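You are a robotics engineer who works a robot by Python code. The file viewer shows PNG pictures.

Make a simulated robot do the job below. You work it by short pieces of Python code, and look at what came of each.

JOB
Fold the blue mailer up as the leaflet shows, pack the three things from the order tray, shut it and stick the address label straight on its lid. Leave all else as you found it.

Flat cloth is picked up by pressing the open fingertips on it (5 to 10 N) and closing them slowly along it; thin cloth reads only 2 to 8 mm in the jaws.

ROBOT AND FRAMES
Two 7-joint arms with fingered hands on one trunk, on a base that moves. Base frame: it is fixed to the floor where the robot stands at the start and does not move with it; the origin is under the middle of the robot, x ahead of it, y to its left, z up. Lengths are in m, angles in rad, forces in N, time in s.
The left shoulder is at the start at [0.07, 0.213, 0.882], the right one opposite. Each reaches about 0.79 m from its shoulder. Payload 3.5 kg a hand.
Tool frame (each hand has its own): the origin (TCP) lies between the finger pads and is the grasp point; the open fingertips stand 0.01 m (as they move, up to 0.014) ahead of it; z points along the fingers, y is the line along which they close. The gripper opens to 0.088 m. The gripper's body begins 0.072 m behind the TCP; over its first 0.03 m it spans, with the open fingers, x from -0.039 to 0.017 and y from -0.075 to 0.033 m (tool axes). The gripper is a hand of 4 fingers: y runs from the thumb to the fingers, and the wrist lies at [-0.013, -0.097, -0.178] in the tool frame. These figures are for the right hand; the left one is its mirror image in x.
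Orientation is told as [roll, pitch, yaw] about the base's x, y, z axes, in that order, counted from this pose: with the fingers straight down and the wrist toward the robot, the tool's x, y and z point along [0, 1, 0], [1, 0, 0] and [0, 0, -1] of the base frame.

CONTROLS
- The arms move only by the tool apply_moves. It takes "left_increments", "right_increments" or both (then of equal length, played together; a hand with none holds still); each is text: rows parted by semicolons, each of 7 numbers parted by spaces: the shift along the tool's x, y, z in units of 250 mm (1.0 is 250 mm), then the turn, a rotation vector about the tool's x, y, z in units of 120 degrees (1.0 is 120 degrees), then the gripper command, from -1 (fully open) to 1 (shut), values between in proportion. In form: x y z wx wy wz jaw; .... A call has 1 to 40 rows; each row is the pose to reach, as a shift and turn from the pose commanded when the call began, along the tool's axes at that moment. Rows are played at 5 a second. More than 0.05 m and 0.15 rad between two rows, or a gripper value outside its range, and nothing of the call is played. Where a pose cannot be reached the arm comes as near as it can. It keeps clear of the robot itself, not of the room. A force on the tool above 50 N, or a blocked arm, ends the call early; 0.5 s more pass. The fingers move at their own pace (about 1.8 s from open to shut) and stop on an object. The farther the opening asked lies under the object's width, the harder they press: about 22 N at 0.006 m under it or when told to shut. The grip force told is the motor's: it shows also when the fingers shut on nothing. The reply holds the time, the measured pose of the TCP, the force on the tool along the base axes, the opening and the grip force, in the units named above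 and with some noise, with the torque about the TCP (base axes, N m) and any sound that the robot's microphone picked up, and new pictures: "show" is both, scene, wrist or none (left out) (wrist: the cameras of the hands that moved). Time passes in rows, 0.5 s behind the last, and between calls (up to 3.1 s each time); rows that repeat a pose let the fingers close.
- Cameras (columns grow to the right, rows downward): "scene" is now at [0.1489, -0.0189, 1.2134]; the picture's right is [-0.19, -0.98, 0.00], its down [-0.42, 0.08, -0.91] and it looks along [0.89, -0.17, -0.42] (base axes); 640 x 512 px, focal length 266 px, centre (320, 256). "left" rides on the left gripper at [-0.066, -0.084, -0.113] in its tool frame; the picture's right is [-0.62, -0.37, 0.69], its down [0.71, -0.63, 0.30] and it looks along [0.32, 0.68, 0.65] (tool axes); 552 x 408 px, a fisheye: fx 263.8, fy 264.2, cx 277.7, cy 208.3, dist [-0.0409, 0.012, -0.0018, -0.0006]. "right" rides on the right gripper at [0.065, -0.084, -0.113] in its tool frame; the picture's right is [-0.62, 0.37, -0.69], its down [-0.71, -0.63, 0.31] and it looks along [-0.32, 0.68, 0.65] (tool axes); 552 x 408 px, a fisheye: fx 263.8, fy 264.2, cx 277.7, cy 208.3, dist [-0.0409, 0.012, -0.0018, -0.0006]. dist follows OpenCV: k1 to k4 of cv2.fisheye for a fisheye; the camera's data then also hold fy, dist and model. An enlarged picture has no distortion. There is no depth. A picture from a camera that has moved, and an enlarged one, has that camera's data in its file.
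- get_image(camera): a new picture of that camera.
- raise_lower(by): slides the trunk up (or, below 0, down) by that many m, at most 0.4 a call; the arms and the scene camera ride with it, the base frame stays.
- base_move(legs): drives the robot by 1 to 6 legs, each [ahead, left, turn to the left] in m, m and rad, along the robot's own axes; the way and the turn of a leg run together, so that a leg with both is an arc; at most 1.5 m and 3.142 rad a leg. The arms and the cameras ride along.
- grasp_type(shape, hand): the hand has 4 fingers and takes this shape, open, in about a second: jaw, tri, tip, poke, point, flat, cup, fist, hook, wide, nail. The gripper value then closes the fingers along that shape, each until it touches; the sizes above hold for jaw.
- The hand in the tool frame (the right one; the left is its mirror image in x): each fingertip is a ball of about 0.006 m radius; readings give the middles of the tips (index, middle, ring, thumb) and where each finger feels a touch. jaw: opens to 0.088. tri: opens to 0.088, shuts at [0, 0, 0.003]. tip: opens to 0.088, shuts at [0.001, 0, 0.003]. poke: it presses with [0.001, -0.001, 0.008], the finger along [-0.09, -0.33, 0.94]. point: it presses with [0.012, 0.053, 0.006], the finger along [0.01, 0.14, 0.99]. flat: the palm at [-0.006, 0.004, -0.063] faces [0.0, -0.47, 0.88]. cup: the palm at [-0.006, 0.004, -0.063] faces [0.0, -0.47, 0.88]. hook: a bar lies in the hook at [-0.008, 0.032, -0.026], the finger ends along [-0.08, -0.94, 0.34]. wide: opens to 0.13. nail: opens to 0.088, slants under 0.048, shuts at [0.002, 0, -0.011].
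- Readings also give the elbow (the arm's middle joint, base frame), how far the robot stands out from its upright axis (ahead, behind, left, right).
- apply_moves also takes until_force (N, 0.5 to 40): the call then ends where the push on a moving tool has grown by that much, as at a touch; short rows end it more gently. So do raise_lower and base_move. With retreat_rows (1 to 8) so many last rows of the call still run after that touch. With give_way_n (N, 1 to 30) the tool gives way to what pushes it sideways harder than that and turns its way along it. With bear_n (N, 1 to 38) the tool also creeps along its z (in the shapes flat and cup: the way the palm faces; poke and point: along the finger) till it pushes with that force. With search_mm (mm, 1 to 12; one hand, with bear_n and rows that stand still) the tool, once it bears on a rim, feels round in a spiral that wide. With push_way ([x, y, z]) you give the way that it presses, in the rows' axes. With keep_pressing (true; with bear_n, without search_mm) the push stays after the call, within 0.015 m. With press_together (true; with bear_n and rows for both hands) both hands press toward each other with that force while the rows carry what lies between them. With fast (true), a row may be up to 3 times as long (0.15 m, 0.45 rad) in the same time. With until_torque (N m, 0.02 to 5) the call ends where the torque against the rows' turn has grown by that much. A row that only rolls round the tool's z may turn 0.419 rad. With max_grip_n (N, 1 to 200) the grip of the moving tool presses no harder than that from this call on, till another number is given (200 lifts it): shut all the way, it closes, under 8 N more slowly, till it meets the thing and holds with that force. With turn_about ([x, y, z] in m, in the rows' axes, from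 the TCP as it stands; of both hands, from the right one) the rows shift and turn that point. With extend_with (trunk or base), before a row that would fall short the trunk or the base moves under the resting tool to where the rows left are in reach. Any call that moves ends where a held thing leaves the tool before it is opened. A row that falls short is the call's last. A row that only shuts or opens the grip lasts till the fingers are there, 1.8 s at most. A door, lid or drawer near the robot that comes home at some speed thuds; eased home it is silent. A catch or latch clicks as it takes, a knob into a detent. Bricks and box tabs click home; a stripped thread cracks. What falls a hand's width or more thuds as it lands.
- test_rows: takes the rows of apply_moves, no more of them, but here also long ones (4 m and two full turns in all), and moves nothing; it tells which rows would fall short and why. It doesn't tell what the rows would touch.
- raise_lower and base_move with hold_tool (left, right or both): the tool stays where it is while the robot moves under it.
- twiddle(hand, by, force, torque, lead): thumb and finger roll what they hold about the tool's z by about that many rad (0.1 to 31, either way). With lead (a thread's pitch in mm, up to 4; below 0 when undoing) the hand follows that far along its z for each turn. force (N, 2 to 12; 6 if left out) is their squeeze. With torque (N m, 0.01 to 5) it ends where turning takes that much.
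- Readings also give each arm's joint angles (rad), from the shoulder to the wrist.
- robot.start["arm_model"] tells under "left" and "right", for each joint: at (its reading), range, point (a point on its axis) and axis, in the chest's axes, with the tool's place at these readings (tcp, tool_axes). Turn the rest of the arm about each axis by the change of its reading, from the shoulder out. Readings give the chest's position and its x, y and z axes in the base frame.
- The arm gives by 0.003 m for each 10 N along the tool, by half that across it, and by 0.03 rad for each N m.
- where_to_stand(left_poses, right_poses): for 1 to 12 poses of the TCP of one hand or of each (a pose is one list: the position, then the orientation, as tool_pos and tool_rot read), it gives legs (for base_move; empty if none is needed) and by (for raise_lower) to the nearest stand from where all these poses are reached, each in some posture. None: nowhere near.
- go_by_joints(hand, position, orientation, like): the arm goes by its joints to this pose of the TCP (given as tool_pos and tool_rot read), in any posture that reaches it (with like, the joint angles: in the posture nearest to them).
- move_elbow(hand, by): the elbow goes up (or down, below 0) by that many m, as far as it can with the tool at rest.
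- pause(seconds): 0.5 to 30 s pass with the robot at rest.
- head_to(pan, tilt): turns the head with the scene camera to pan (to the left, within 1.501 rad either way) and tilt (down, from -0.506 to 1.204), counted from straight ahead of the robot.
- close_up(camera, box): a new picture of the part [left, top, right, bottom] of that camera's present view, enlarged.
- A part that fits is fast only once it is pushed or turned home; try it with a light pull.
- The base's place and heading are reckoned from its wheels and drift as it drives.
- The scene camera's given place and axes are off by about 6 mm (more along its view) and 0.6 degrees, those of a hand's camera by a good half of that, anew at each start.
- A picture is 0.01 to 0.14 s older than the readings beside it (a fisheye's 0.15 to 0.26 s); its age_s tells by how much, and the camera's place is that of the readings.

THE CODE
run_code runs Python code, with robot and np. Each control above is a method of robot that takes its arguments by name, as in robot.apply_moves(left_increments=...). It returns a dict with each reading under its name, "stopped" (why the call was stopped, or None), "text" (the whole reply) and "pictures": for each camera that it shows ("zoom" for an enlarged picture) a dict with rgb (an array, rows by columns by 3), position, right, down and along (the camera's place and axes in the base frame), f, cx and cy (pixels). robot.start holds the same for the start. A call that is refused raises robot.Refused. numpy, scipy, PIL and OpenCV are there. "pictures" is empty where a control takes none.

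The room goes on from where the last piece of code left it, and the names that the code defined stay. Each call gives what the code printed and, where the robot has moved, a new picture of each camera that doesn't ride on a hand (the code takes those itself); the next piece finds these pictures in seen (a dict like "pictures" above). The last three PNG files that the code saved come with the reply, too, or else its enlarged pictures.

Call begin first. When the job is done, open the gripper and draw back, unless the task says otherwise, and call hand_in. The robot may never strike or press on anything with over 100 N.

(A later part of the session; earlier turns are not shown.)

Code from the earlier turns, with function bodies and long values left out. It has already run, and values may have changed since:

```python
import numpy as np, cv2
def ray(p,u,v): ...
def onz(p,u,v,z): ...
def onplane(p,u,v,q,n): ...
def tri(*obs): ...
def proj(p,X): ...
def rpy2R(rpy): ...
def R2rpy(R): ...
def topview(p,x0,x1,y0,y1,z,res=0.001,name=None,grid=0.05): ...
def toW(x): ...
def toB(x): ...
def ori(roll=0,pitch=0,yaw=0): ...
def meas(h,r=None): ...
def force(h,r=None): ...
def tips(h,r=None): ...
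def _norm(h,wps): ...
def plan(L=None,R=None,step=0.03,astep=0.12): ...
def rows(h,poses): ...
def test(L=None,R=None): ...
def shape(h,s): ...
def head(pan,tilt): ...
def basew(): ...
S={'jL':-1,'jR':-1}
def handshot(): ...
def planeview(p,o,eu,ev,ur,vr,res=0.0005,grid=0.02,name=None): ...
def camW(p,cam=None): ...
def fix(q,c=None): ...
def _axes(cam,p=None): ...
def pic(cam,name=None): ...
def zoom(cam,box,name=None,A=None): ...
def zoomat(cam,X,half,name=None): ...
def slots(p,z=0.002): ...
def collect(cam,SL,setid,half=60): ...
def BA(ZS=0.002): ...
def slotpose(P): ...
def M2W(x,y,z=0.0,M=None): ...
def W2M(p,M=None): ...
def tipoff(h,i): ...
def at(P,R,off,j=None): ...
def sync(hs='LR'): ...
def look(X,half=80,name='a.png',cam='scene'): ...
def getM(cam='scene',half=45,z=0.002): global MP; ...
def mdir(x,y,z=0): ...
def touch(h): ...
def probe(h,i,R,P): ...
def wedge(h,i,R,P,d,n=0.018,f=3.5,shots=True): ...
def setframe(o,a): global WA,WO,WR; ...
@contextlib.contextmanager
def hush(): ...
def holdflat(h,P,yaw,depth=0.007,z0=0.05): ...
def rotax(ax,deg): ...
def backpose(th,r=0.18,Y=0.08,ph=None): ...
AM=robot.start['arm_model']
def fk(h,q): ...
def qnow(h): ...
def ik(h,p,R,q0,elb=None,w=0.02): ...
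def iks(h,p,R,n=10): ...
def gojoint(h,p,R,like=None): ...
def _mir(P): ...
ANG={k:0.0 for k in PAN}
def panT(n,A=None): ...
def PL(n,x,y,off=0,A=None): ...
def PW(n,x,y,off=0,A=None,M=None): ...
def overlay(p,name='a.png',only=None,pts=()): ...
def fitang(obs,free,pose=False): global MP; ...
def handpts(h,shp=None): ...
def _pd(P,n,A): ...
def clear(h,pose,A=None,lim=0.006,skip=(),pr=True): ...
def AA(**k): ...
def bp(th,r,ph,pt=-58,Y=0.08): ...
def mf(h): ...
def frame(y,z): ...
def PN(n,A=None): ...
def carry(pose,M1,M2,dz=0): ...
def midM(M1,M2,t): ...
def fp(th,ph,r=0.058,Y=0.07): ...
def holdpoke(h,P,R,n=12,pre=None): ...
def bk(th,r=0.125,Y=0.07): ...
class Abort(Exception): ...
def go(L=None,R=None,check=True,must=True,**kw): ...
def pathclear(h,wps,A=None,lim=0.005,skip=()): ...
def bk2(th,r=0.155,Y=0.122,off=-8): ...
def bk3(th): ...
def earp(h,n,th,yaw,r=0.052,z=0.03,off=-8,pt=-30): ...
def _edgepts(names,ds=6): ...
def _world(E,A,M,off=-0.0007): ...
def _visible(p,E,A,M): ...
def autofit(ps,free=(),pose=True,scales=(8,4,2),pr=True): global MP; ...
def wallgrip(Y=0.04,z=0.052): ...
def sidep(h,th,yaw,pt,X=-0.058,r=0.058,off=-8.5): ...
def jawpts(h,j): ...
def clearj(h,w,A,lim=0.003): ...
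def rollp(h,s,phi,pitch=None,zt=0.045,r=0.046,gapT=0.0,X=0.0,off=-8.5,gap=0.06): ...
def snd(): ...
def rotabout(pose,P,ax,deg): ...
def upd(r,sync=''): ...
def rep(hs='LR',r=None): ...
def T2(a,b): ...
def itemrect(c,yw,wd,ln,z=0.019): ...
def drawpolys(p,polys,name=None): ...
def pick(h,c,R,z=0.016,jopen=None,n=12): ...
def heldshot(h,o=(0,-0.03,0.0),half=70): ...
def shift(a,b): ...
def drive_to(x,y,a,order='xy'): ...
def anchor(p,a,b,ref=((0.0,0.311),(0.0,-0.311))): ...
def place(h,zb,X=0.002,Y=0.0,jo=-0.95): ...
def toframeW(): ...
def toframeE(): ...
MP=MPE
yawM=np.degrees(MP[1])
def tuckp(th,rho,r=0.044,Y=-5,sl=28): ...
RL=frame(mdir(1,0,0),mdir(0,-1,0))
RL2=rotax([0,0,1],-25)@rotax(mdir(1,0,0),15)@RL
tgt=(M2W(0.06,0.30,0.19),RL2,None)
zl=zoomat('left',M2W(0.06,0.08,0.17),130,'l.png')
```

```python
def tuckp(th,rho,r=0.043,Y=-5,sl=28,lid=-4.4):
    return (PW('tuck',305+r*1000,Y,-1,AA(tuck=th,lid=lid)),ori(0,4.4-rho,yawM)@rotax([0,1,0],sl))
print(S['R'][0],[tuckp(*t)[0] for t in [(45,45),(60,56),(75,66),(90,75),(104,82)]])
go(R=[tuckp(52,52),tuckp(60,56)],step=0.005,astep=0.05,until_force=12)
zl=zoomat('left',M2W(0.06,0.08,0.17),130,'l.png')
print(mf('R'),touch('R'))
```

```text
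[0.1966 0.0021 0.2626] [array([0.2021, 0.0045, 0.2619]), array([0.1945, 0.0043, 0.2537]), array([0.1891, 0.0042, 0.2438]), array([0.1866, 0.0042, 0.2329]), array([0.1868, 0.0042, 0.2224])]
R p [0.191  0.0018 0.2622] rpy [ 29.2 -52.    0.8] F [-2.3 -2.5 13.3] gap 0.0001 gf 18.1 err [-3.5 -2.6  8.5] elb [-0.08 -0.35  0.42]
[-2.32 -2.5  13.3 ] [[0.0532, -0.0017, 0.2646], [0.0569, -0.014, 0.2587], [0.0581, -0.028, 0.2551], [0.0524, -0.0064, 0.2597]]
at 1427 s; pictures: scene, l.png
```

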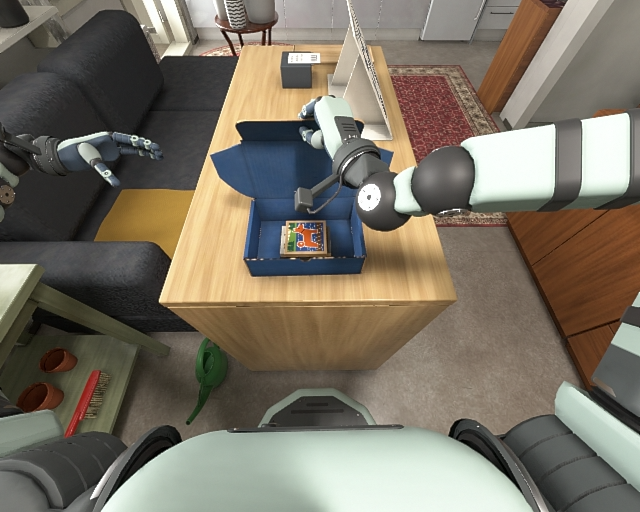

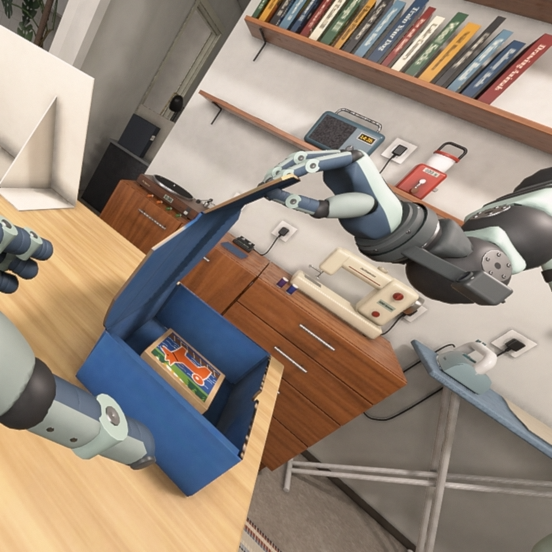

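```python
go(R=[tuckp(68,61),tuckp(75,66)],step=0.005,astep=0.05,until_force=8)
zl=zoomat('left',M2W(0.06,0.08,0.17),130,'l.png')
print(mf('R'),touch('R'))
```

```text
R p [0.1879 0.0042 0.2474] rpy [ 28.4 -60.9   0.8] F [-1.5  1.   6.4] gap 0.0001 gf 17.8 err [-1.2 -0.   3.6] elb [-0.08 -0.26  0.45]
[-1.53  1.01  6.4 ] [[0.0494, 0.0003, 0.2475], [0.0535, -0.0116, 0.245], [0.0577, -0.0259, 0.2427], [0.0493, -0.0059, 0.2447]]
at 1430 s; pictures: scene, l.png
```

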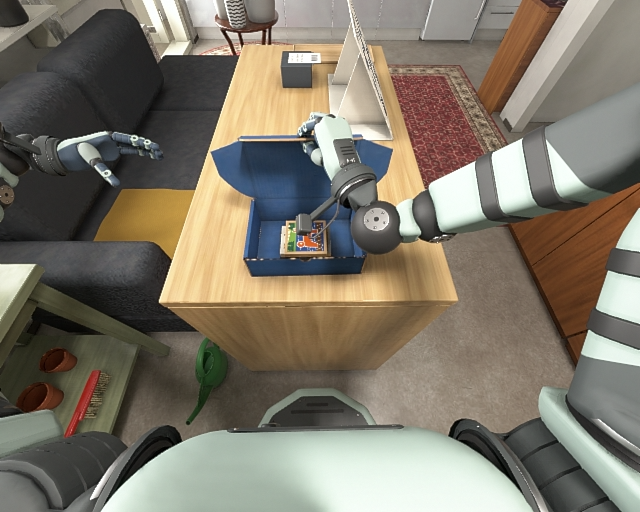

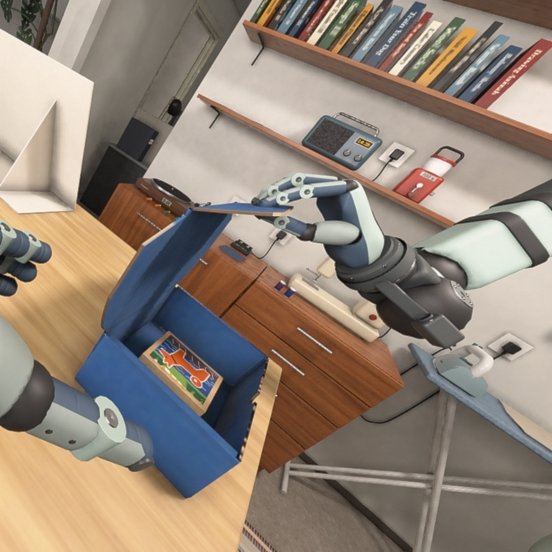

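```python
go(R=[tuckp(83,71),tuckp(90,75),tuckp(97,79)],step=0.005,astep=0.05,until_force=8)
zl=zoomat('left',M2W(0.06,0.08,0.17),130,'l.png'); p=look(M2W(0.06,0,0.16),120,'s.png')
print(mf('R'),touch('R'))
ANG['lid']=-4; ANG['tuck']=90
autofit([zl,p],['lid','tuck','flL'],scales=(8,6,4,2))
overlay(zl,'a.png',only=['lid','tuck','flL','back','sL'])
```

```text
R p [0.1828 0.0035 0.2321] rpy [ 28.2 -74.9   1.3] F [-0.5 -0.2  6.2] gap 0.0001 gf 18.2 err [-3.6 -0.7  4.5] elb [-0.07 -0.19  0.45]
[-0.45 -0.22  6.2 ] [[0.0436, 0.0009, 0.2318], [0.0511, -0.0123, 0.2306], [0.0536, -0.0272, 0.2311], [0.0444, -0.0038, 0.2283]]
fit {'lid': -4.4, 'tuck': 89.0, 'flL': 0.0} [0.1399 0.0092] 1.1 inl 0.73
at 1437 s; pictures: scene, l.png, s.png, a.png
```

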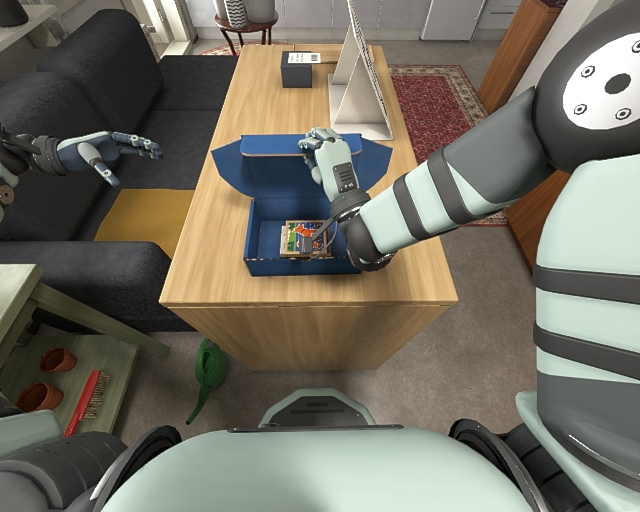

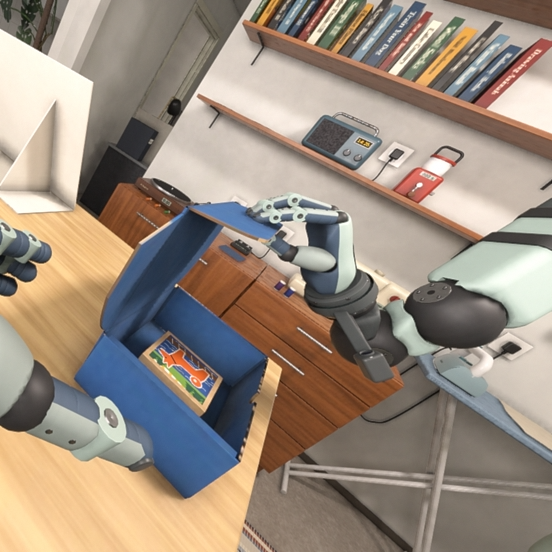

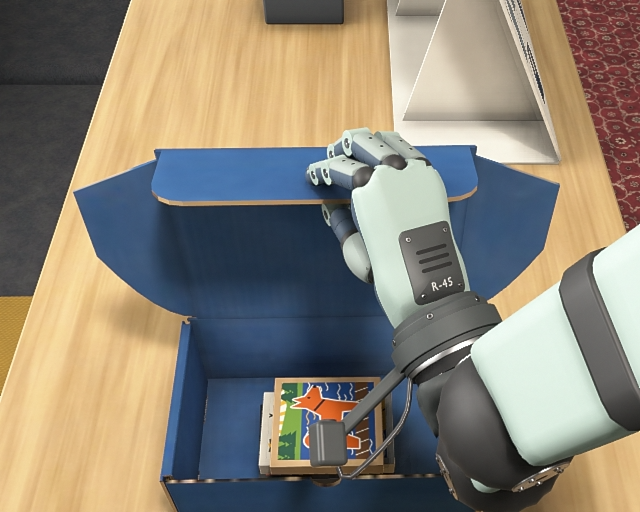

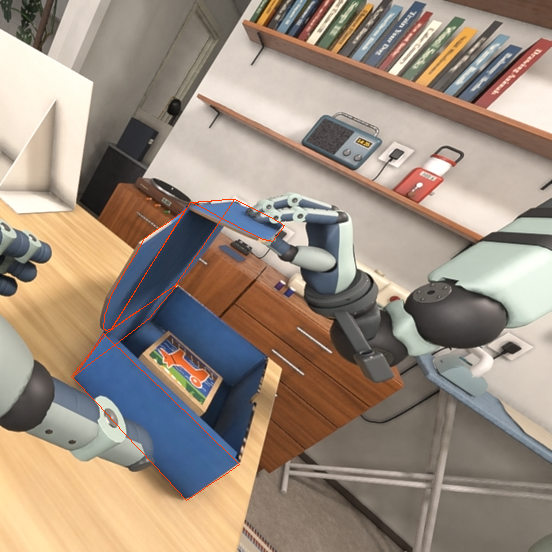

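```python
go(R=[tuckp(104,82),tuckp(112,86)],step=0.005,astep=0.05,until_force=8)
zl=zoomat('left',M2W(0.06,0.08,0.17),130,'l.png'); p=look(M2W(0.06,0,0.16),120,'s.png')
print(mf('R'),touch('R'))
ANG['tuck']=104
autofit([zl,p],['lid','tuck','flL'],scales=(8,6,4,2))
overlay(zl,'a.png',only=['lid','tuck','flL','back','sL'])
```

```text
R p [0.1854 0.004  0.22  ] rpy [ 27.  -82.    2.3] F [-0.  -1.7  7.5] gap 0.0001 gf 18.3 err [-2.9 -1.1  3.5] elb [-0.06 -0.18  0.42]
[-0.03 -1.73  7.5 ] [[0.0462, -0.0015, 0.2197], [0.0544, -0.0129, 0.2202], [0.0577, -0.0268, 0.2212], [0.0461, -0.0052, 0.2177]]
fit {'lid': -5.7, 'tuck': 103.6, 'flL': -0.6} [0.1394 0.0092] 1.2 inl 0.75
at 1441 s; pictures: scene, l.png, s.png, a.png
```

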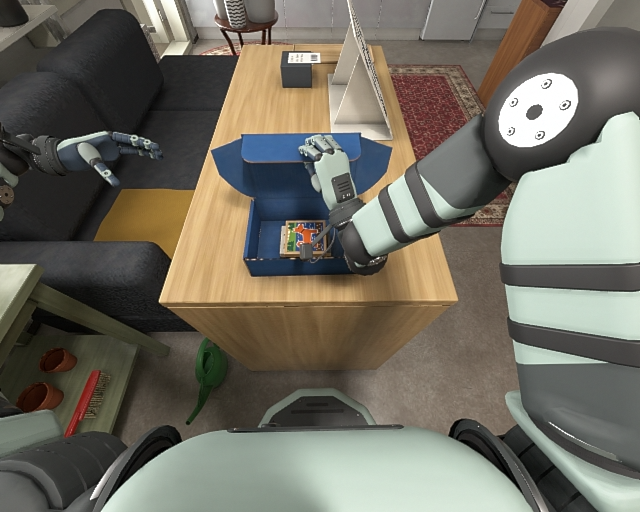

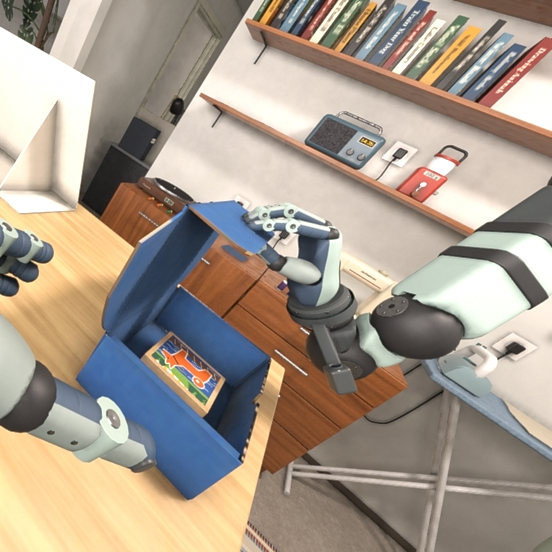

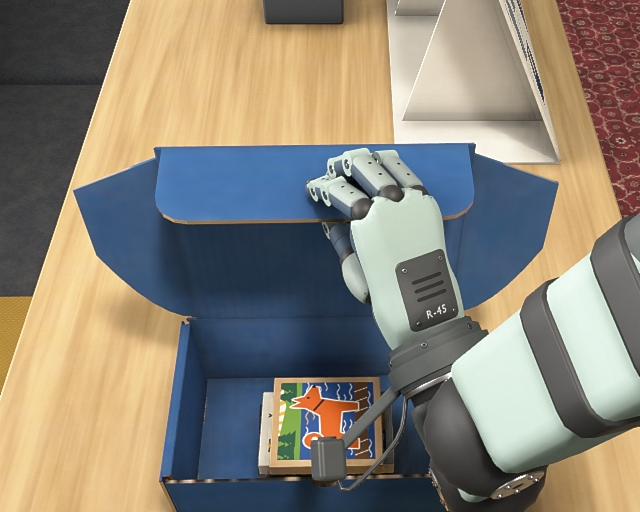

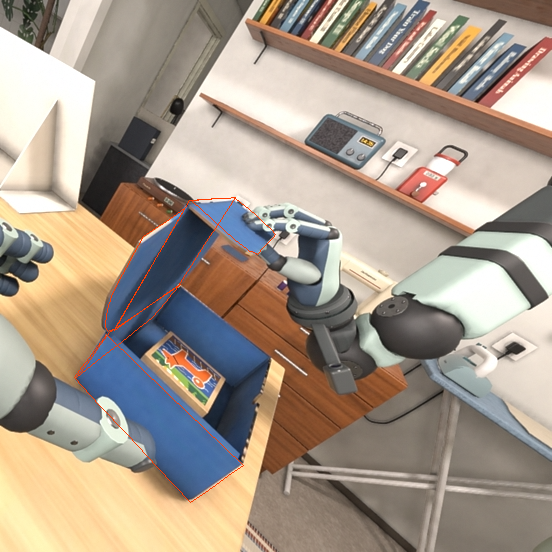

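```python
go(R=[tuckp(97,79),tuckp(88,75),tuckp(78,70)],step=0.006,astep=0.06)
print(mf('R'))
go(R=[(None,None,0.3)],hold=2,quiet=True)
d=PW('tuck',360,0,0,AA(tuck=76))-PW('tuck',310,0,0,AA(tuck=76)); d/=np.linalg.norm(d)
go(R=[(S['R'][0]+d*0.06,None,0.3)],step=0.015)
zl=zoomat('left',M2W(0.06,0.08,0.17),130,'l.png'); p=look(M2W(0.06,0,0.16),120,'s.png')
ANG['tuck']=74
autofit([zl,p],['lid','tuck','flL'],scales=(8,6,4,2))
overlay(zl,'a.png',only=['lid','tuck','flL','back','sL'])
```

```text
R p [0.1875 0.0057 0.242 ] rpy [ 28.  -65.1   2.1] F [-0.4  1.6  0.2] gap 0.0001 gf 17.6 err [-0.6  0.5  0.3] elb [-0.13 -0.17  0.47]
[-0.4   1.61  0.2 ]
R p [0.1307 0.0042 0.2625] rpy [ 27.7 -65.4   2.7] F [-0.4 -0.   0.4] gap 0.0313 gf 0.0 err [-0.9  0.2  0.6] elb [-0.09 -0.3   0.45]
fit {'lid': -4.7, 'tuck': 72.9, 'flL': -1.3} [0.1397 0.0126] 0.8 inl 0.73
at 1449 s; pictures: scene, l.png, s.png, a.png
```

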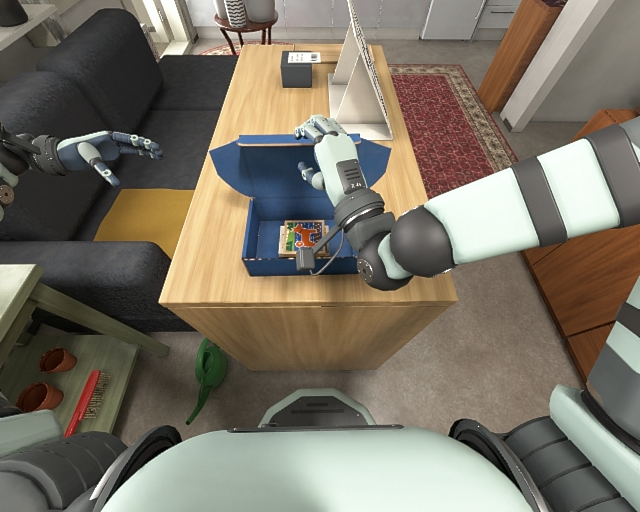

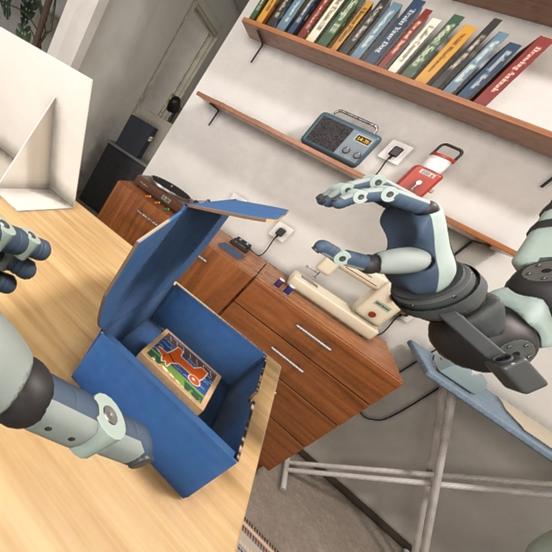

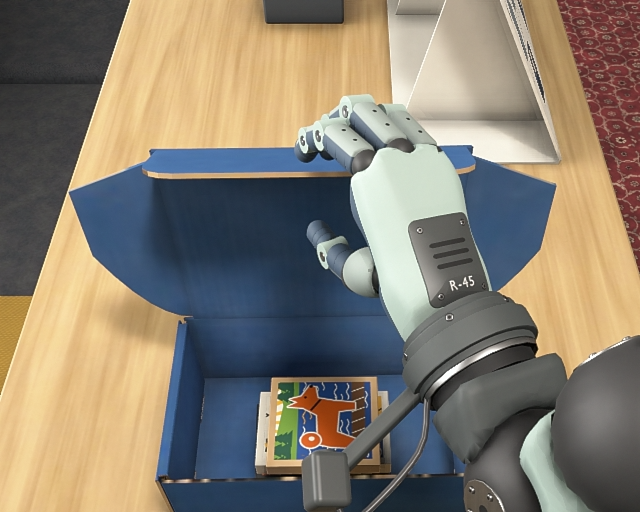

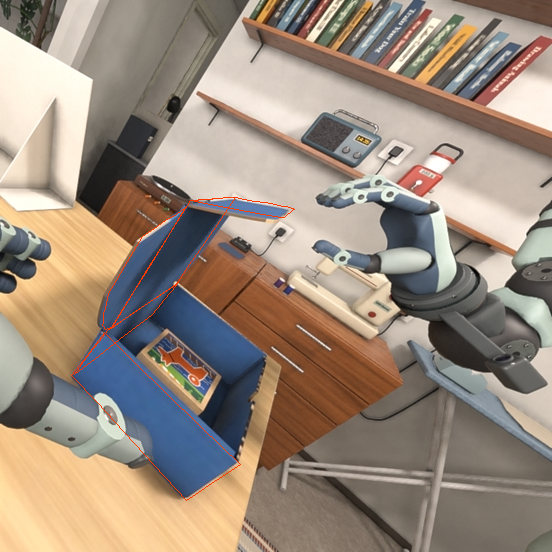

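```python
ANG['tuck']=76; ANG['flR']=-1.3
yawM=np.degrees(MP[1]); print(yawM)
def flp(h,th,phi,r=0.043,x=250,lid=-4.7,back=0.0):
    sg=1 if h=='L' else -1; n='fl'+h
    P=PW(n,x,sg*(108+r*1000),-1,AA(**{n:th,'lid':lid}))
    R=rotax(mdir(0,1,0),-lid)@rotax([0,0,1],sg*phi)@frame(mdir(1,0,0),mdir(0,-sg,0))
    return (P-R[:,2]*back,R)
for h in 'LR': print(flp(h,0,0)[0], flp(h,0,0)[1].round(2), flp(h,98,64)[0])
wR=[(M2W(-0.03,-0.15,0.28),ori(40,-40,0),0.0),(M2W(0.02,-0.26,0.22),ori(75,-10,10),0.0),flp('R',0,0,back=0.08)+(0.0,)]
wL=[(M2W(0.07,0.28,0.18),None,0.0),(M2W(0.08,0.26,0.175),None,0.0),flp('L',0,0,back=0.08)+(0.0,)]
test(R=wR,L=wL); pathclear('R',wR,lim=0.02); pathclear('L',wL,lim=0.02)
print(qnow('R'))
```

```text
0.7898187992322026
[0.2244 0.1647 0.1736] [[-0.08  1.    0.01]
 [-0.    0.01 -1.  ]
 [-1.   -0.08 -0.  ]] [0.1815 0.1161 0.1772]
[ 0.2286 -0.1372  0.1736] [[ 0.08  1.   -0.01]
 [ 0.    0.01  1.  ]
 [ 1.   -0.08  0.  ]] [ 0.1844 -0.0898  0.1772]
right hand would fall short: row 1, 2, 3, 4, 5, 6, 7 (row 1: joint 1, 2 at its end (1 is at the shoulder); short by 0.038 m and 0.122 rad; another posture of the arm reaches the last pose; with extend_with the robot looks for a place from which the rows are in reach)
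left fingertips at the last pose, as now bent (base frame): [[1.085, 0.406, 1.055], [1.084, 0.406, 1.041], [1.086, 0.408, 1.027], [1.065, 0.504, 1.058]]
right fingertips at the last pose, as now bent (base frame): [[0.632, 0.342, 1.056], [0.632, 0.343, 1.042], [0.629, 0.344, 1.028], [0.622, 0.384, 1.055]]
R path of 25 {}
L path of 8 {}
[2.464 0.319 0.953 2.436 0.602 1.478 0.03 ]
at 1452 s; pictures: scene
```

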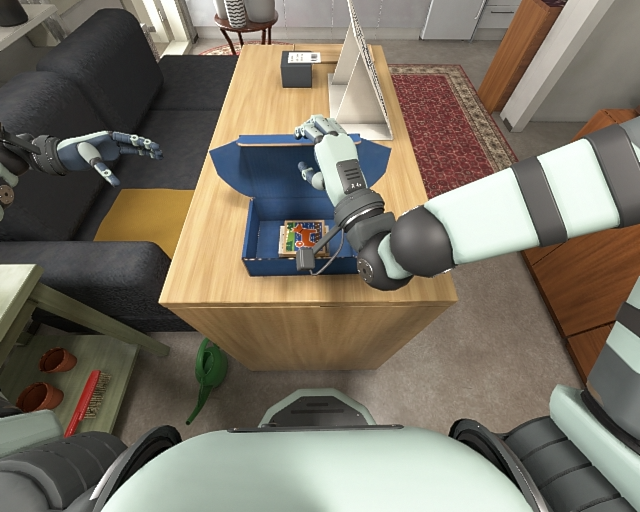

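```python
print(AM['right']['range'])
for wR in ([(M2W(-0.01,-0.03,0.275),ori(35,-35,0),0.0),(M2W(0.0,-0.15,0.28),ori(55,-15,0),0.0),(M2W(0.03,-0.26,0.22),ori(80,-5,0),0.0),flp('R',0,0,back=0.08)+(0.0,)],
           [(M2W(0.0,-0.01,0.30),ori(30,-45,0),0.0),(M2W(0.02,-0.15,0.30),ori(55,-20,0),0.0),(M2W(0.03,-0.26,0.22),ori(80,-5,0),0.0),flp('R',0,0,back=0.08)+(0.0,)]):
    test(R=wR); pathclear('R',wR,lim=0.02)
print(iks('R',*flp('R',0,0,back=0.08)))
```

```text
[[-1.15192, 2.96706], [-0.40143, 2.56563], [-2.56563, 2.56563], [0.03491, 2.51327], [-1.46608, 1.46608], [-2.00713, 2.00713], [-3.00197, 3.00197]]
every row is in reach
right fingertips at the last pose, as now bent (base frame): [[0.632, 0.342, 1.056], [0.632, 0.343, 1.042], [0.629, 0.344, 1.028], [0.622, 0.384, 1.055]]
R path of 28 {'tip2:tuck': (15, 6)}
every row is in reach
right fingertips at the last pose, as now bent (base frame): [[0.632, 0.342, 1.056], [0.632, 0.343, 1.042], [0.629, 0.344, 1.028], [0.622, 0.384, 1.055]]
R path of 29 {}
[(array([ 1.8085,  1.1657,  0.9927,  1.6242, -0.3584, -0.4955,  0.1177]), array([-0.1313, -0.4855,  0.2498]))]
at 1455 s; pictures: scene
```

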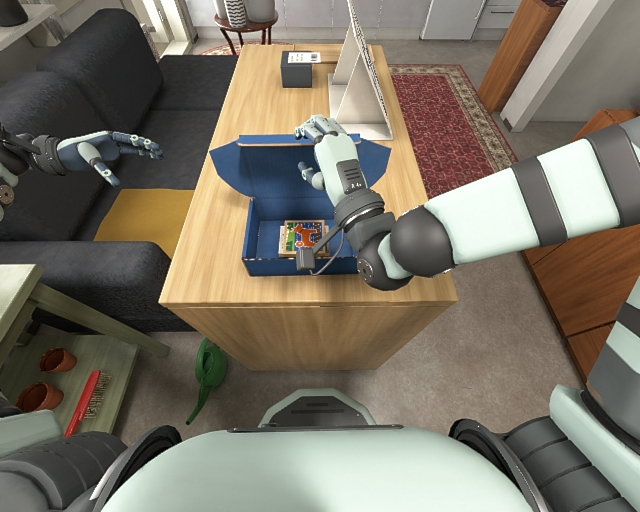

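```python
go(R=wR,quiet=True); go(L=wL,quiet=True); rep()
print(qnow('R'),qnow('L'))
p=look(M2W(0.06,0,0.14),130,'s.png'); zl=zoomat('left',M2W(0.06,0.12,0.15),150); zr=zoomat('right',M2W(0.06,-0.12,0.15),150)
autofit([p,zl,zr],['lid','tuck','flL','flR'],scales=(4,2))
overlay(zl,'l.png',only=['lid','tuck','flL','back','sL']);overlay(zr,'r.png',only=['lid','tuck','flR','back','sR']);overlay(p,'s.png')
```

```text
L p [0.2237 0.244  0.1739] rpy [-90.4   4.9   0.6] F [ 0.3 -0.3 -0.3] gap 0.0434 gf 0.1 err [ 0.4 -0.7  0.3] elb [-0.18  0.47  0.24]
R p [ 0.2278 -0.2178  0.1739] rpy [90.4  4.7  0.7] F [ 0.3 -0.9  0.7] gap 0.0431 gf 0.1 err [-2.  -0.6  0.3] elb [-0.15 -0.49  0.25]
[ 1.84   1.178  0.962  1.656 -0.365 -0.478  0.117] [ 1.756  1.272  1.094  1.581 -0.291 -0.613  0.096]
fit {'lid': -3.9, 'tuck': 73.8, 'flL': -0.1, 'flR': 1.4} [0.1404 0.0122] 1.1 inl 0.64
at 1464 s; pictures: scene, l.png, r.png, s.png
```

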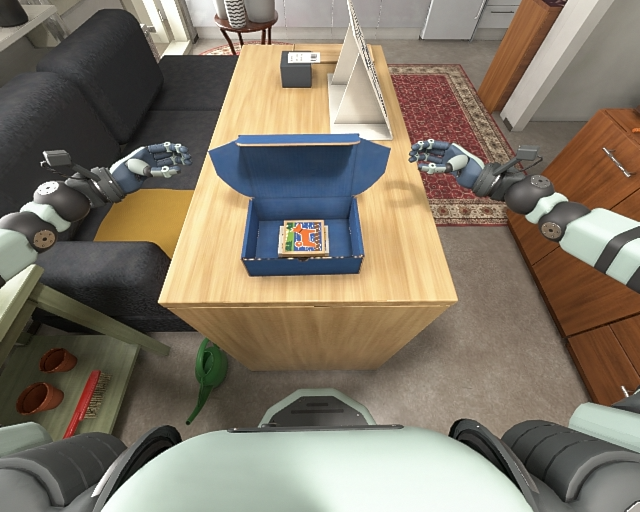

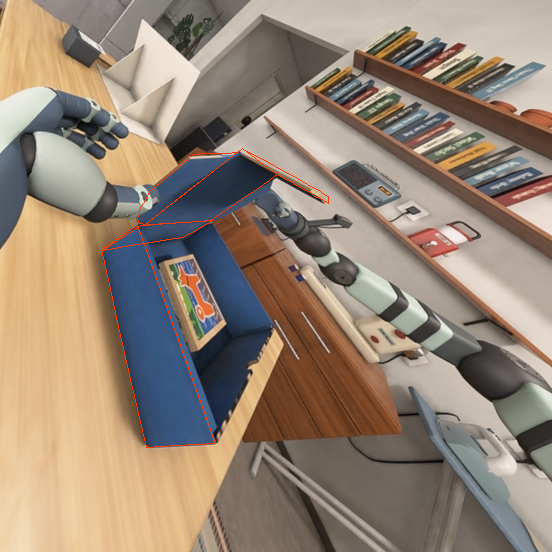

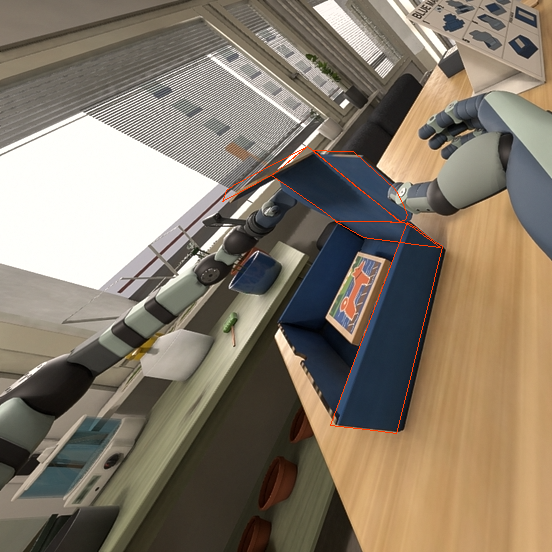

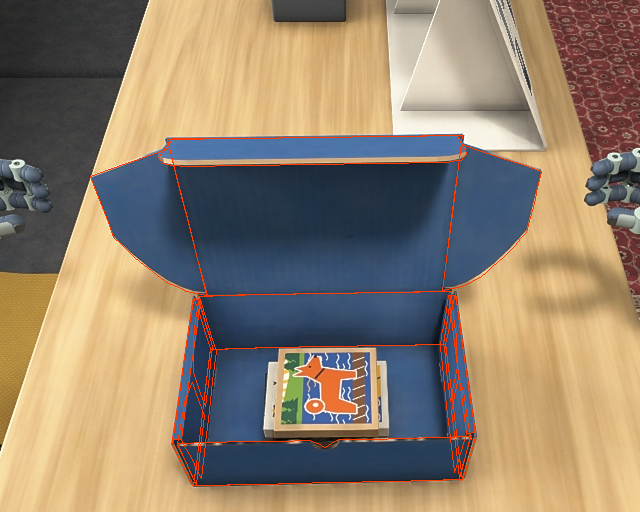

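```python
def flp(h,th,phi,r=0.043,x=250,lid=-4.0,back=0.0,sl=15):
    sg=1 if h=='L' else -1; n='fl'+h
    P=PW(n,x,sg*(108+r*1000),-1,AA(**{n:th,'lid':lid}))
    R=rotax(mdir(0,1,0),-lid)@rotax([0,0,1],sg*phi)@frame(mdir(1,0,0),mdir(0,-sg*np.cos(np.radians(sl)),-np.sin(np.radians(sl))))
    return (P-R[:,2]*back,R)
FP=[(0,0),(12,14),(25,27),(40,40),(55,50),(70,58),(85,64),(98,68)]
test(L=[flp('L',0,0,back=0.06)]+[flp('L',*t) for t in FP],R=[flp('R',0,0,back=0.06)]+[flp('R',*t) for t in FP])
for t in FP[::2]+FP[-1:]:
    print(t,[clear(h,flp(h,*t),AA(flL=t[0],flR=t[0]),lim=0.012,skip=('flL','flR'),pr=False) for h in 'LR'], W2M(flp('L',*t)[0]+flp('L',*t)[1]@[0.013,-0.097,-0.178]))
```

```text
every row is in reach
left fingertips at the last pose, as now bent (base frame): [[0.969, 0.463, 1.06], [0.969, 0.467, 1.047], [0.97, 0.475, 1.035], [0.914, 0.475, 1.058]]
right fingertips at the last pose, as now bent (base frame): [[0.721, 0.412, 1.06], [0.718, 0.415, 1.046], [0.714, 0.422, 1.034], [0.766, 0.445, 1.057]]
(0, 0) [{}, {}] [-0.0087  0.3263  0.2139]
(25, 27) [{}, {}] [-0.0958  0.2595  0.22  ]
(55, 50) [{}, {}] [-0.1437  0.1719  0.2233]
(85, 64) [{}, {}] [-0.1552  0.1024  0.2241]
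(98, 68) [{}, {}] [-0.154   0.0787  0.224 ]
at 1464 s; pictures: scene
```

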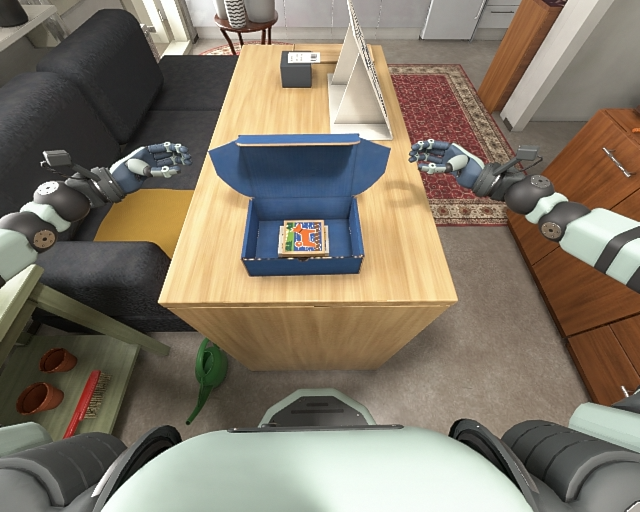

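```python
go(L=[flp('L',0,0,back=0.05),flp('L',0,0)],R=[flp('R',0,0,back=0.05),flp('R',0,0)],step=0.015,until_force=3)
go(L=[(None,None,1)],R=[(None,None,1)],hold=3,max_grip_n=16)
print(touch('L'),touch('R'))
p=look(M2W(0.06,0,0.14),140,'s.png')
```

```text
L p [0.2229 0.1644 0.1732] rpy [-75.1   4.4   1. ] F [0.3 0.4 0.9] gap 0.0434 gf 0.1 err [-0.3 -0.4 -0.5] elb [-0.16  0.46  0.27]
R p [ 0.228  -0.1375  0.1747] rpy [75.5  4.4  0.7] F [ 0.3 -0.2 -0.4] gap 0.0431 gf 0.1 err [-0.9 -0.3  1. ] elb [-0.13 -0.47  0.29]
L p [0.2232 0.1642 0.1732] rpy [-75.1   4.2   1. ] F [ 0.1 -1.4 -0.4] gap 0.0 gf 16.3 err [ 0.  -0.6 -0.5] elb [-0.16  0.46  0.27]
R p [ 0.2282 -0.1371  0.1744] rpy [75.4  4.4  0.7] F [0.8 0.9 0.1] gap 0.0005 gf 16.0 err [-0.7  0.1  0.7] elb [-0.13 -0.47  0.29]
[[0.085, 0.147, 0.1761], [0.0838, 0.1502, 0.1634], [0.0825, 0.1563, 0.1514], [0.0814, 0.1488, 0.1727]] [[0.0859, -0.1464, 0.179], [0.0853, -0.1504, 0.1645], [0.0837, -0.1574, 0.153], [0.0829, -0.1494, 0.1741]]
at 1472 s; pictures: scene, s.png
```

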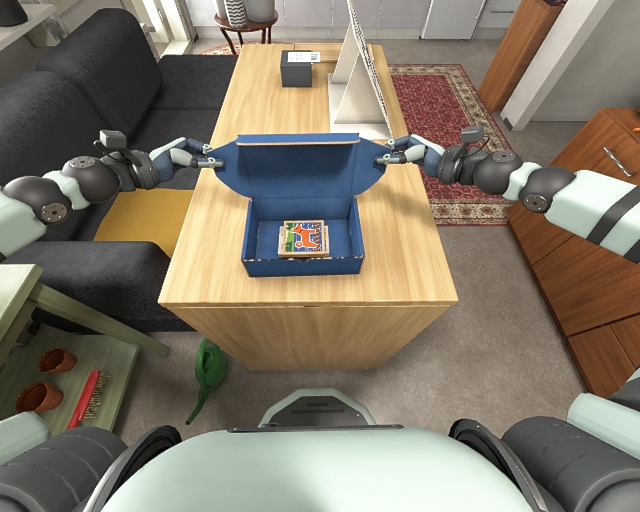

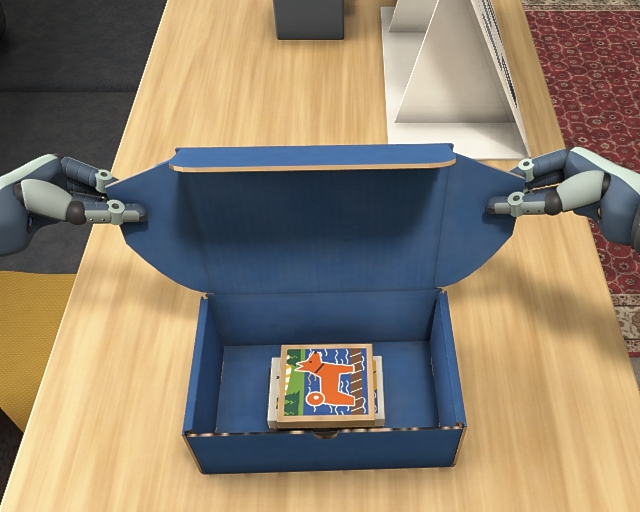

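```python
def flp2(h,th,phi,lid=-4.0): 
    p,R=flp(h,th,phi,r=0.042,lid=lid); sg=1 if h=='L' else -1
    return (p+mdir(0,sg*0.001,0),R)
seq=[(12,14,-7),(25,27,-8),(40,40,-7),(55,50,-5)]
go(L=[flp2('L',*t) for t in seq],R=[flp2('R',*t) for t in seq],step=0.005,astep=0.05,until_force=12)
print(touch('L'),touch('R'))
p=look(M2W(0.06,0,0.14),140,'s.png')
ANG['flL']=ANG['flR']=47
autofit([p],['lid','tuck','flL','flR'],scales=(8,6,4,2)); overlay(p,'a.png',only=['lid','tuck','flL','flR','front'])
```

```text
L p [0.1887 0.149  0.1777] rpy [-71.3   3.5  50.4] F [ 0.2  4.2 -1. ] gap 0.0 gf 16.2 err [-1.8  1.9  1.1] elb [-0.11  0.41  0.35]
R p [ 0.1923 -0.1214  0.1772] rpy [ 71.1   3.2 -48.5] F [ 1.1 -3.   1.6] gap 0.0006 gf 15.7 err [-3.2 -0.7  0.6] elb [-0.08 -0.36  0.39]
[[0.0541, 0.1326, 0.1797], [0.0504, 0.1353, 0.1668], [0.0447, 0.14, 0.1548], [0.0504, 0.1326, 0.1768]] [[0.0547, -0.1337, 0.1814], [0.049, -0.1356, 0.1678], [0.0442, -0.1395, 0.1545], [0.0506, -0.1325, 0.1769]]
fit {'lid': -9.6, 'tuck': 72.9, 'flL': 53.3, 'flR': 54.7} [0.1283 0.011 ] 1.8 inl 0.77
at 1476 s; pictures: scene, s.png, a.png
```

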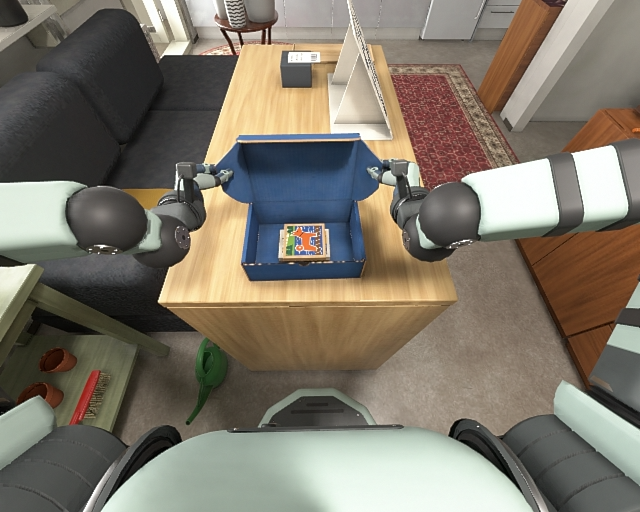

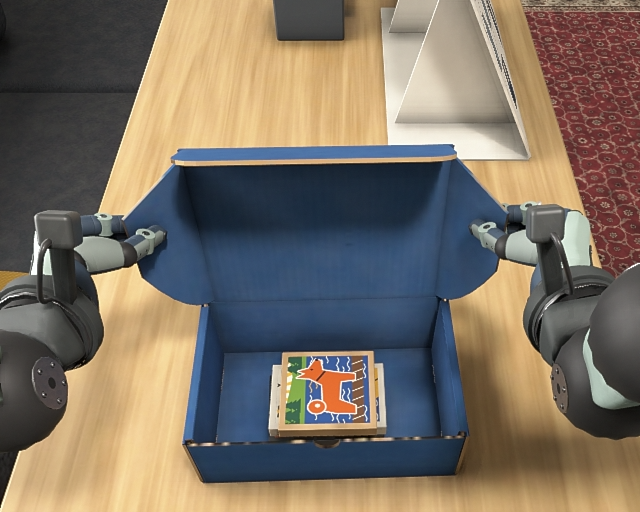

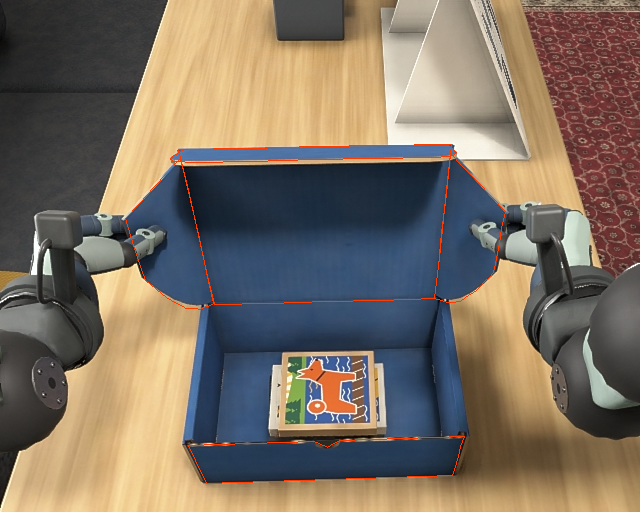

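```python
MPn=MP; MP=(np.array([0.1404,0.0122]),np.radians(1.1))
seq=[(70,58,-5),(82,63,-5),(92,66,-5)]
go(L=[flp2('L',*t) for t in seq],R=[flp2('R',*t) for t in seq],step=0.005,astep=0.05,until_force=12)
MP=MPn
print(touch('L'),touch('R'))
p=look(M2W(0.06,0,0.14),140,'s.png')
ANG['flL']=ANG['flR']=88
autofit([p],['lid','tuck','flL','flR'],scales=(8,6,4,2)); overlay(p,'a.png',only=['lid','tuck','flL','flR','front'])
```

```text
L p [0.1828 0.1262 0.1794] rpy [-70.2   2.7  66.4] F [-1.4  6.9  0.2] gap 0.0 gf 16.2 err [-0.   4.6  2.1] elb [-0.09  0.2   0.45]
R p [ 0.1859 -0.0999  0.177 ] rpy [ 70.5   2.1 -65.5] F [ 0.7 -5.4  3.7] gap 0.0005 gf 16.0 err [-1.1 -4.4 -0.3] elb [-0.09 -0.18  0.45]
[[0.0644, 0.1123, 0.1806], [0.0595, 0.1136, 0.1698], [0.051, 0.1133, 0.157], [0.0572, 0.1105, 0.1791]] [[0.06, -0.1135, 0.1784], [0.0573, -0.113, 0.167], [0.0468, -0.1137, 0.1561], [0.0542, -0.1102, 0.1772]]
fit {'lid': -9.9, 'tuck': 75.6, 'flL': 87.3, 'flR': 87.9} [0.1307 0.0116] 1.7 inl 0.58
at 1478 s; pictures: scene, s.png, a.png
```

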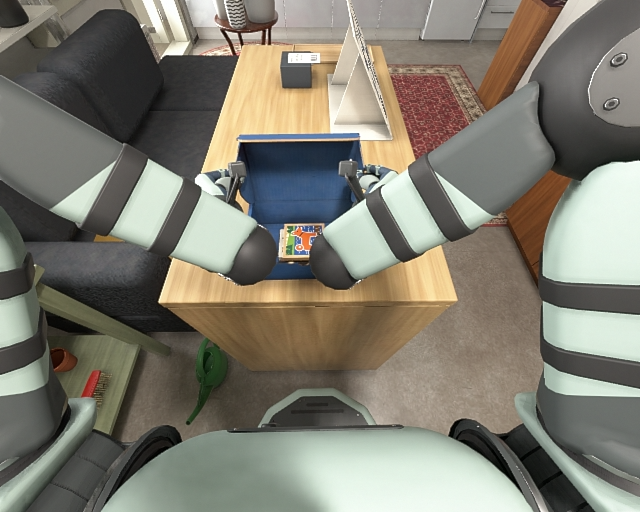

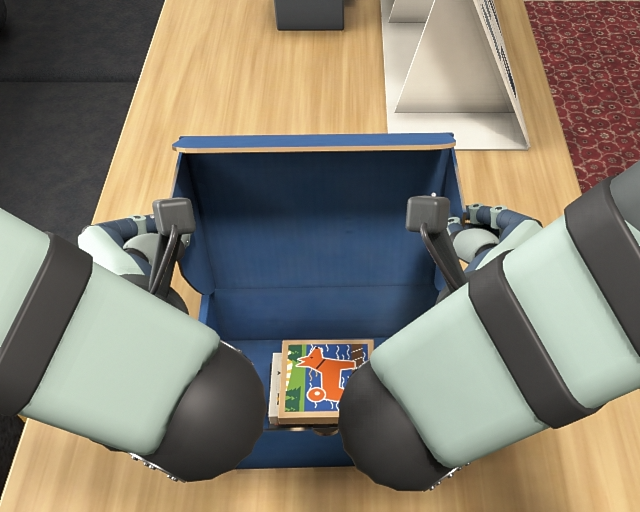

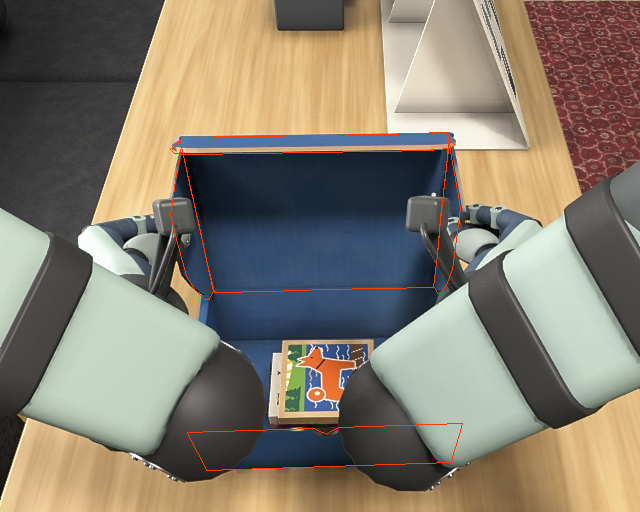

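```python
MPn=MP; MP=(np.array([0.1404,0.0122]),np.radians(1.1))
seq=[(95,66,-5),(82,62,-5),(70,57,-5),(58,52,-5)]
go(L=[flp2('L',*t) for t in seq],R=[flp2('R',*t) for t in seq],step=0.006,astep=0.06)
MP=MPn
go(L=[(None,None,0.4)],R=[(None,None,0.4)],hold=2,quiet=True)
go(L=[(S['L'][0]-S['L'][1][:,2]*0.06,None,0.4)],R=[(S['R'][0]-S['R'][1][:,2]*0.06,None,0.4)],step=0.015)
p=look(M2W(0.06,0,0.14),140,'s.png')
ANG['flL']=ANG['flR']=58
autofit([p],['lid','tuck','flL','flR'],scales=(8,6,4,2)); overlay(p,'a.png',only=['lid','tuck','flL','flR','front'])
```

```text
L p [0.1891 0.1464 0.1786] rpy [-70.9   3.4  52. ] F [-0.9  1.2 -1.3] gap 0.0 gf 16.2 err [-0.2  1.2  1.9] elb [-0.12  0.34  0.43]
R p [ 0.1928 -0.1191  0.1768] rpy [ 71.    3.2 -51.1] F [ 0.3 -1.3  2. ] gap 0.0001 gf 16.2 err [-1.6 -0.3  0.1] elb [-0.11 -0.26  0.47]
 !! left hand out of reach, approached as far as the arm can: row 4 (row 4: the arm is stretched; short by 0.008 m and 0.0 rad)
L p [0.1523 0.1807 0.1973] rpy [-69.9   4.2  51.3] F [-0.6  0.8 -1.7] gap 0.028 gf 0.0 err [7.9 0.6 1.2] elb [-0.18  0.42  0.41]
R p [ 0.1511 -0.1541  0.1961] rpy [ 69.9   3.9 -51.2] F [-0.3 -1.   0.3] gap 0.0257 gf 0.0 err [ 0.2  1.3 -0. ] elb [-0.15 -0.3   0.49]
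fit {'lid': -8.7, 'tuck': 73.0, 'flL': 55.8, 'flR': 57.9} [0.1316 0.012 ] 1.3 inl 0.82
at 1486 s; pictures: scene, s.png, a.png
```

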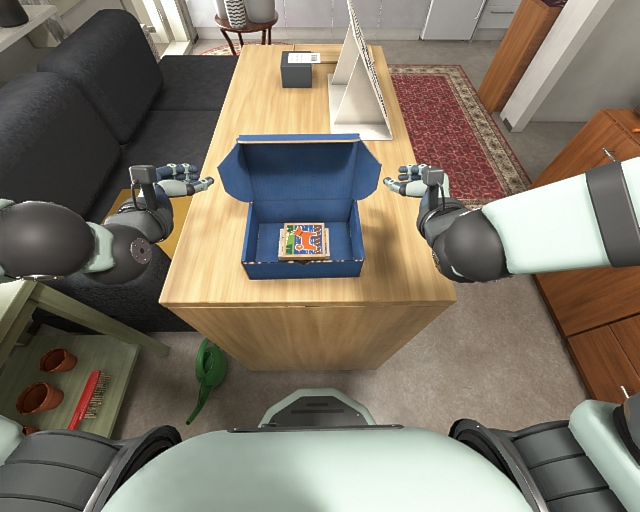

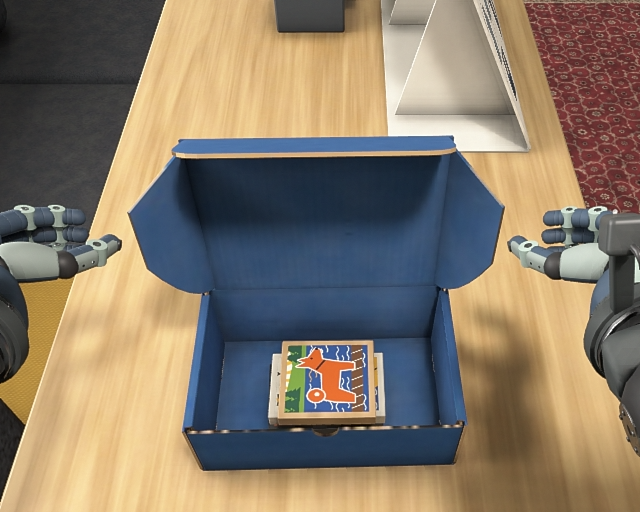

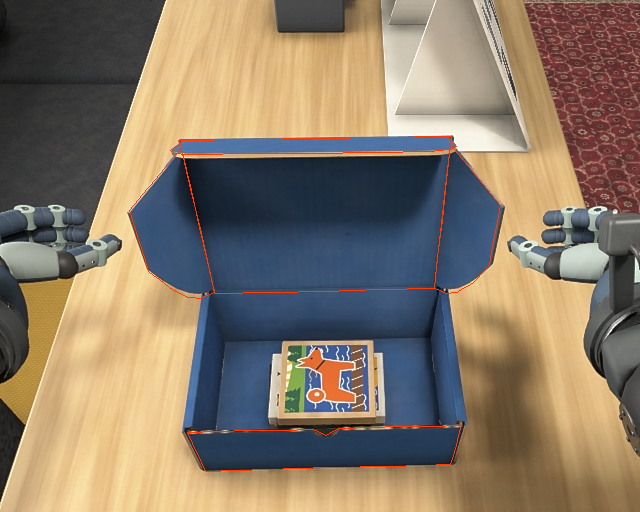

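```python
autofit([p],['back','lid','tuck','flL','flR'],scales=(4,2))
def JG(g): return 1-g/0.044
def strad(h,gam,th=96,x=264,r=0.050,fin=20,out=0.0,thR=96):
    # gam: lid lean from the vertical; orientation from the final (thR) geometry, thumb on the flap at angle th
    sg=1 if h=='L' else -1; n='fl'+h; lid=gam+90-ANG['back']
    A=AA(**{n:thR,'lid':lid})
    F=PW('lid',x,sg*(108-fin),-8,A); T=PW(n,x,sg*(108+r*1000),-8,A)
    y=(F-T); g=np.linalg.norm(y)-0.012; y/=np.linalg.norm(y)
    up=PW('lid',300,0,0,A)-PW('lid',200,0,0,A); up/=np.linalg.norm(up)
    z=np.cross(y,up); 
    if z@mdir(0,-sg,0)<0: z=-z
    R=frame(y,z); P=(F+T)/2-0.003*R[:,2]
    P=P+PW(n,x,sg*(108+r*1000),-8,AA(**{n:th,'lid':lid}))-T+mdir(0,sg*out,0)
    return (P,R,JG(g))
g0=ANG['lid']+ANG['back']-90; print(g0, strad('L',g0))
def seqS(h): return [strad(h,g0,45,out=0.05),strad(h,g0,45)]+[strad(h,g0,t) for t in (57,70,83,96)]+[strad(h,g) for g in (10,25,40,55,60)]
pre={h:(M2W(0.05,s*0.25,0.19),frame(mdir(1,0,0),mdir(0,-s,0)),0) for h,s in (('L',1),('R',-1))}
sync('L')
test(L=[pre['L']]+seqS('L'),R=[pre['R']]+seqS('R'))
for h in 'LR': pathclear(h,[pre[h]]+seqS(h)[:2],lim=0.012)
print(qnow('L'),qnow('R'))
```

```text
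fit {'back': 90.0, 'lid': -8.7, 'tuck': 73.0, 'flL': 55.8, 'flR': 57.9} [0.1316 0.012 ] 1.3 inl 0.82
-8.667274103964402 (array([0.2038, 0.1159, 0.1898]), array([[-0.1507,  0.9298, -0.3358],
       [-0.0035, -0.3401, -0.9404],
       [-0.9886, -0.1405,  0.0545]]), np.float64(-0.15497012348545214))
every row is in reach
left fingertips at the last pose, as now bent (base frame): [[0.916, 0.547, 1.011], [0.919, 0.535, 1.004], [0.925, 0.523, 0.999], [0.928, 0.563, 0.977]]
right fingertips at the last pose, as now bent (base frame): [[0.737, 0.506, 1.012], [0.74, 0.493, 1.005], [0.739, 0.48, 0.999], [0.719, 0.515, 0.979]]
L path of 16 {'thumb:flL': (11, 15)}
R path of 16 {}
[2.67  0.867 0.7   2.541 0.929 0.843 1.26 ] [2.747 0.3   0.588 2.541 0.897 0.848 1.808]
at 1486 s; pictures: scene
```

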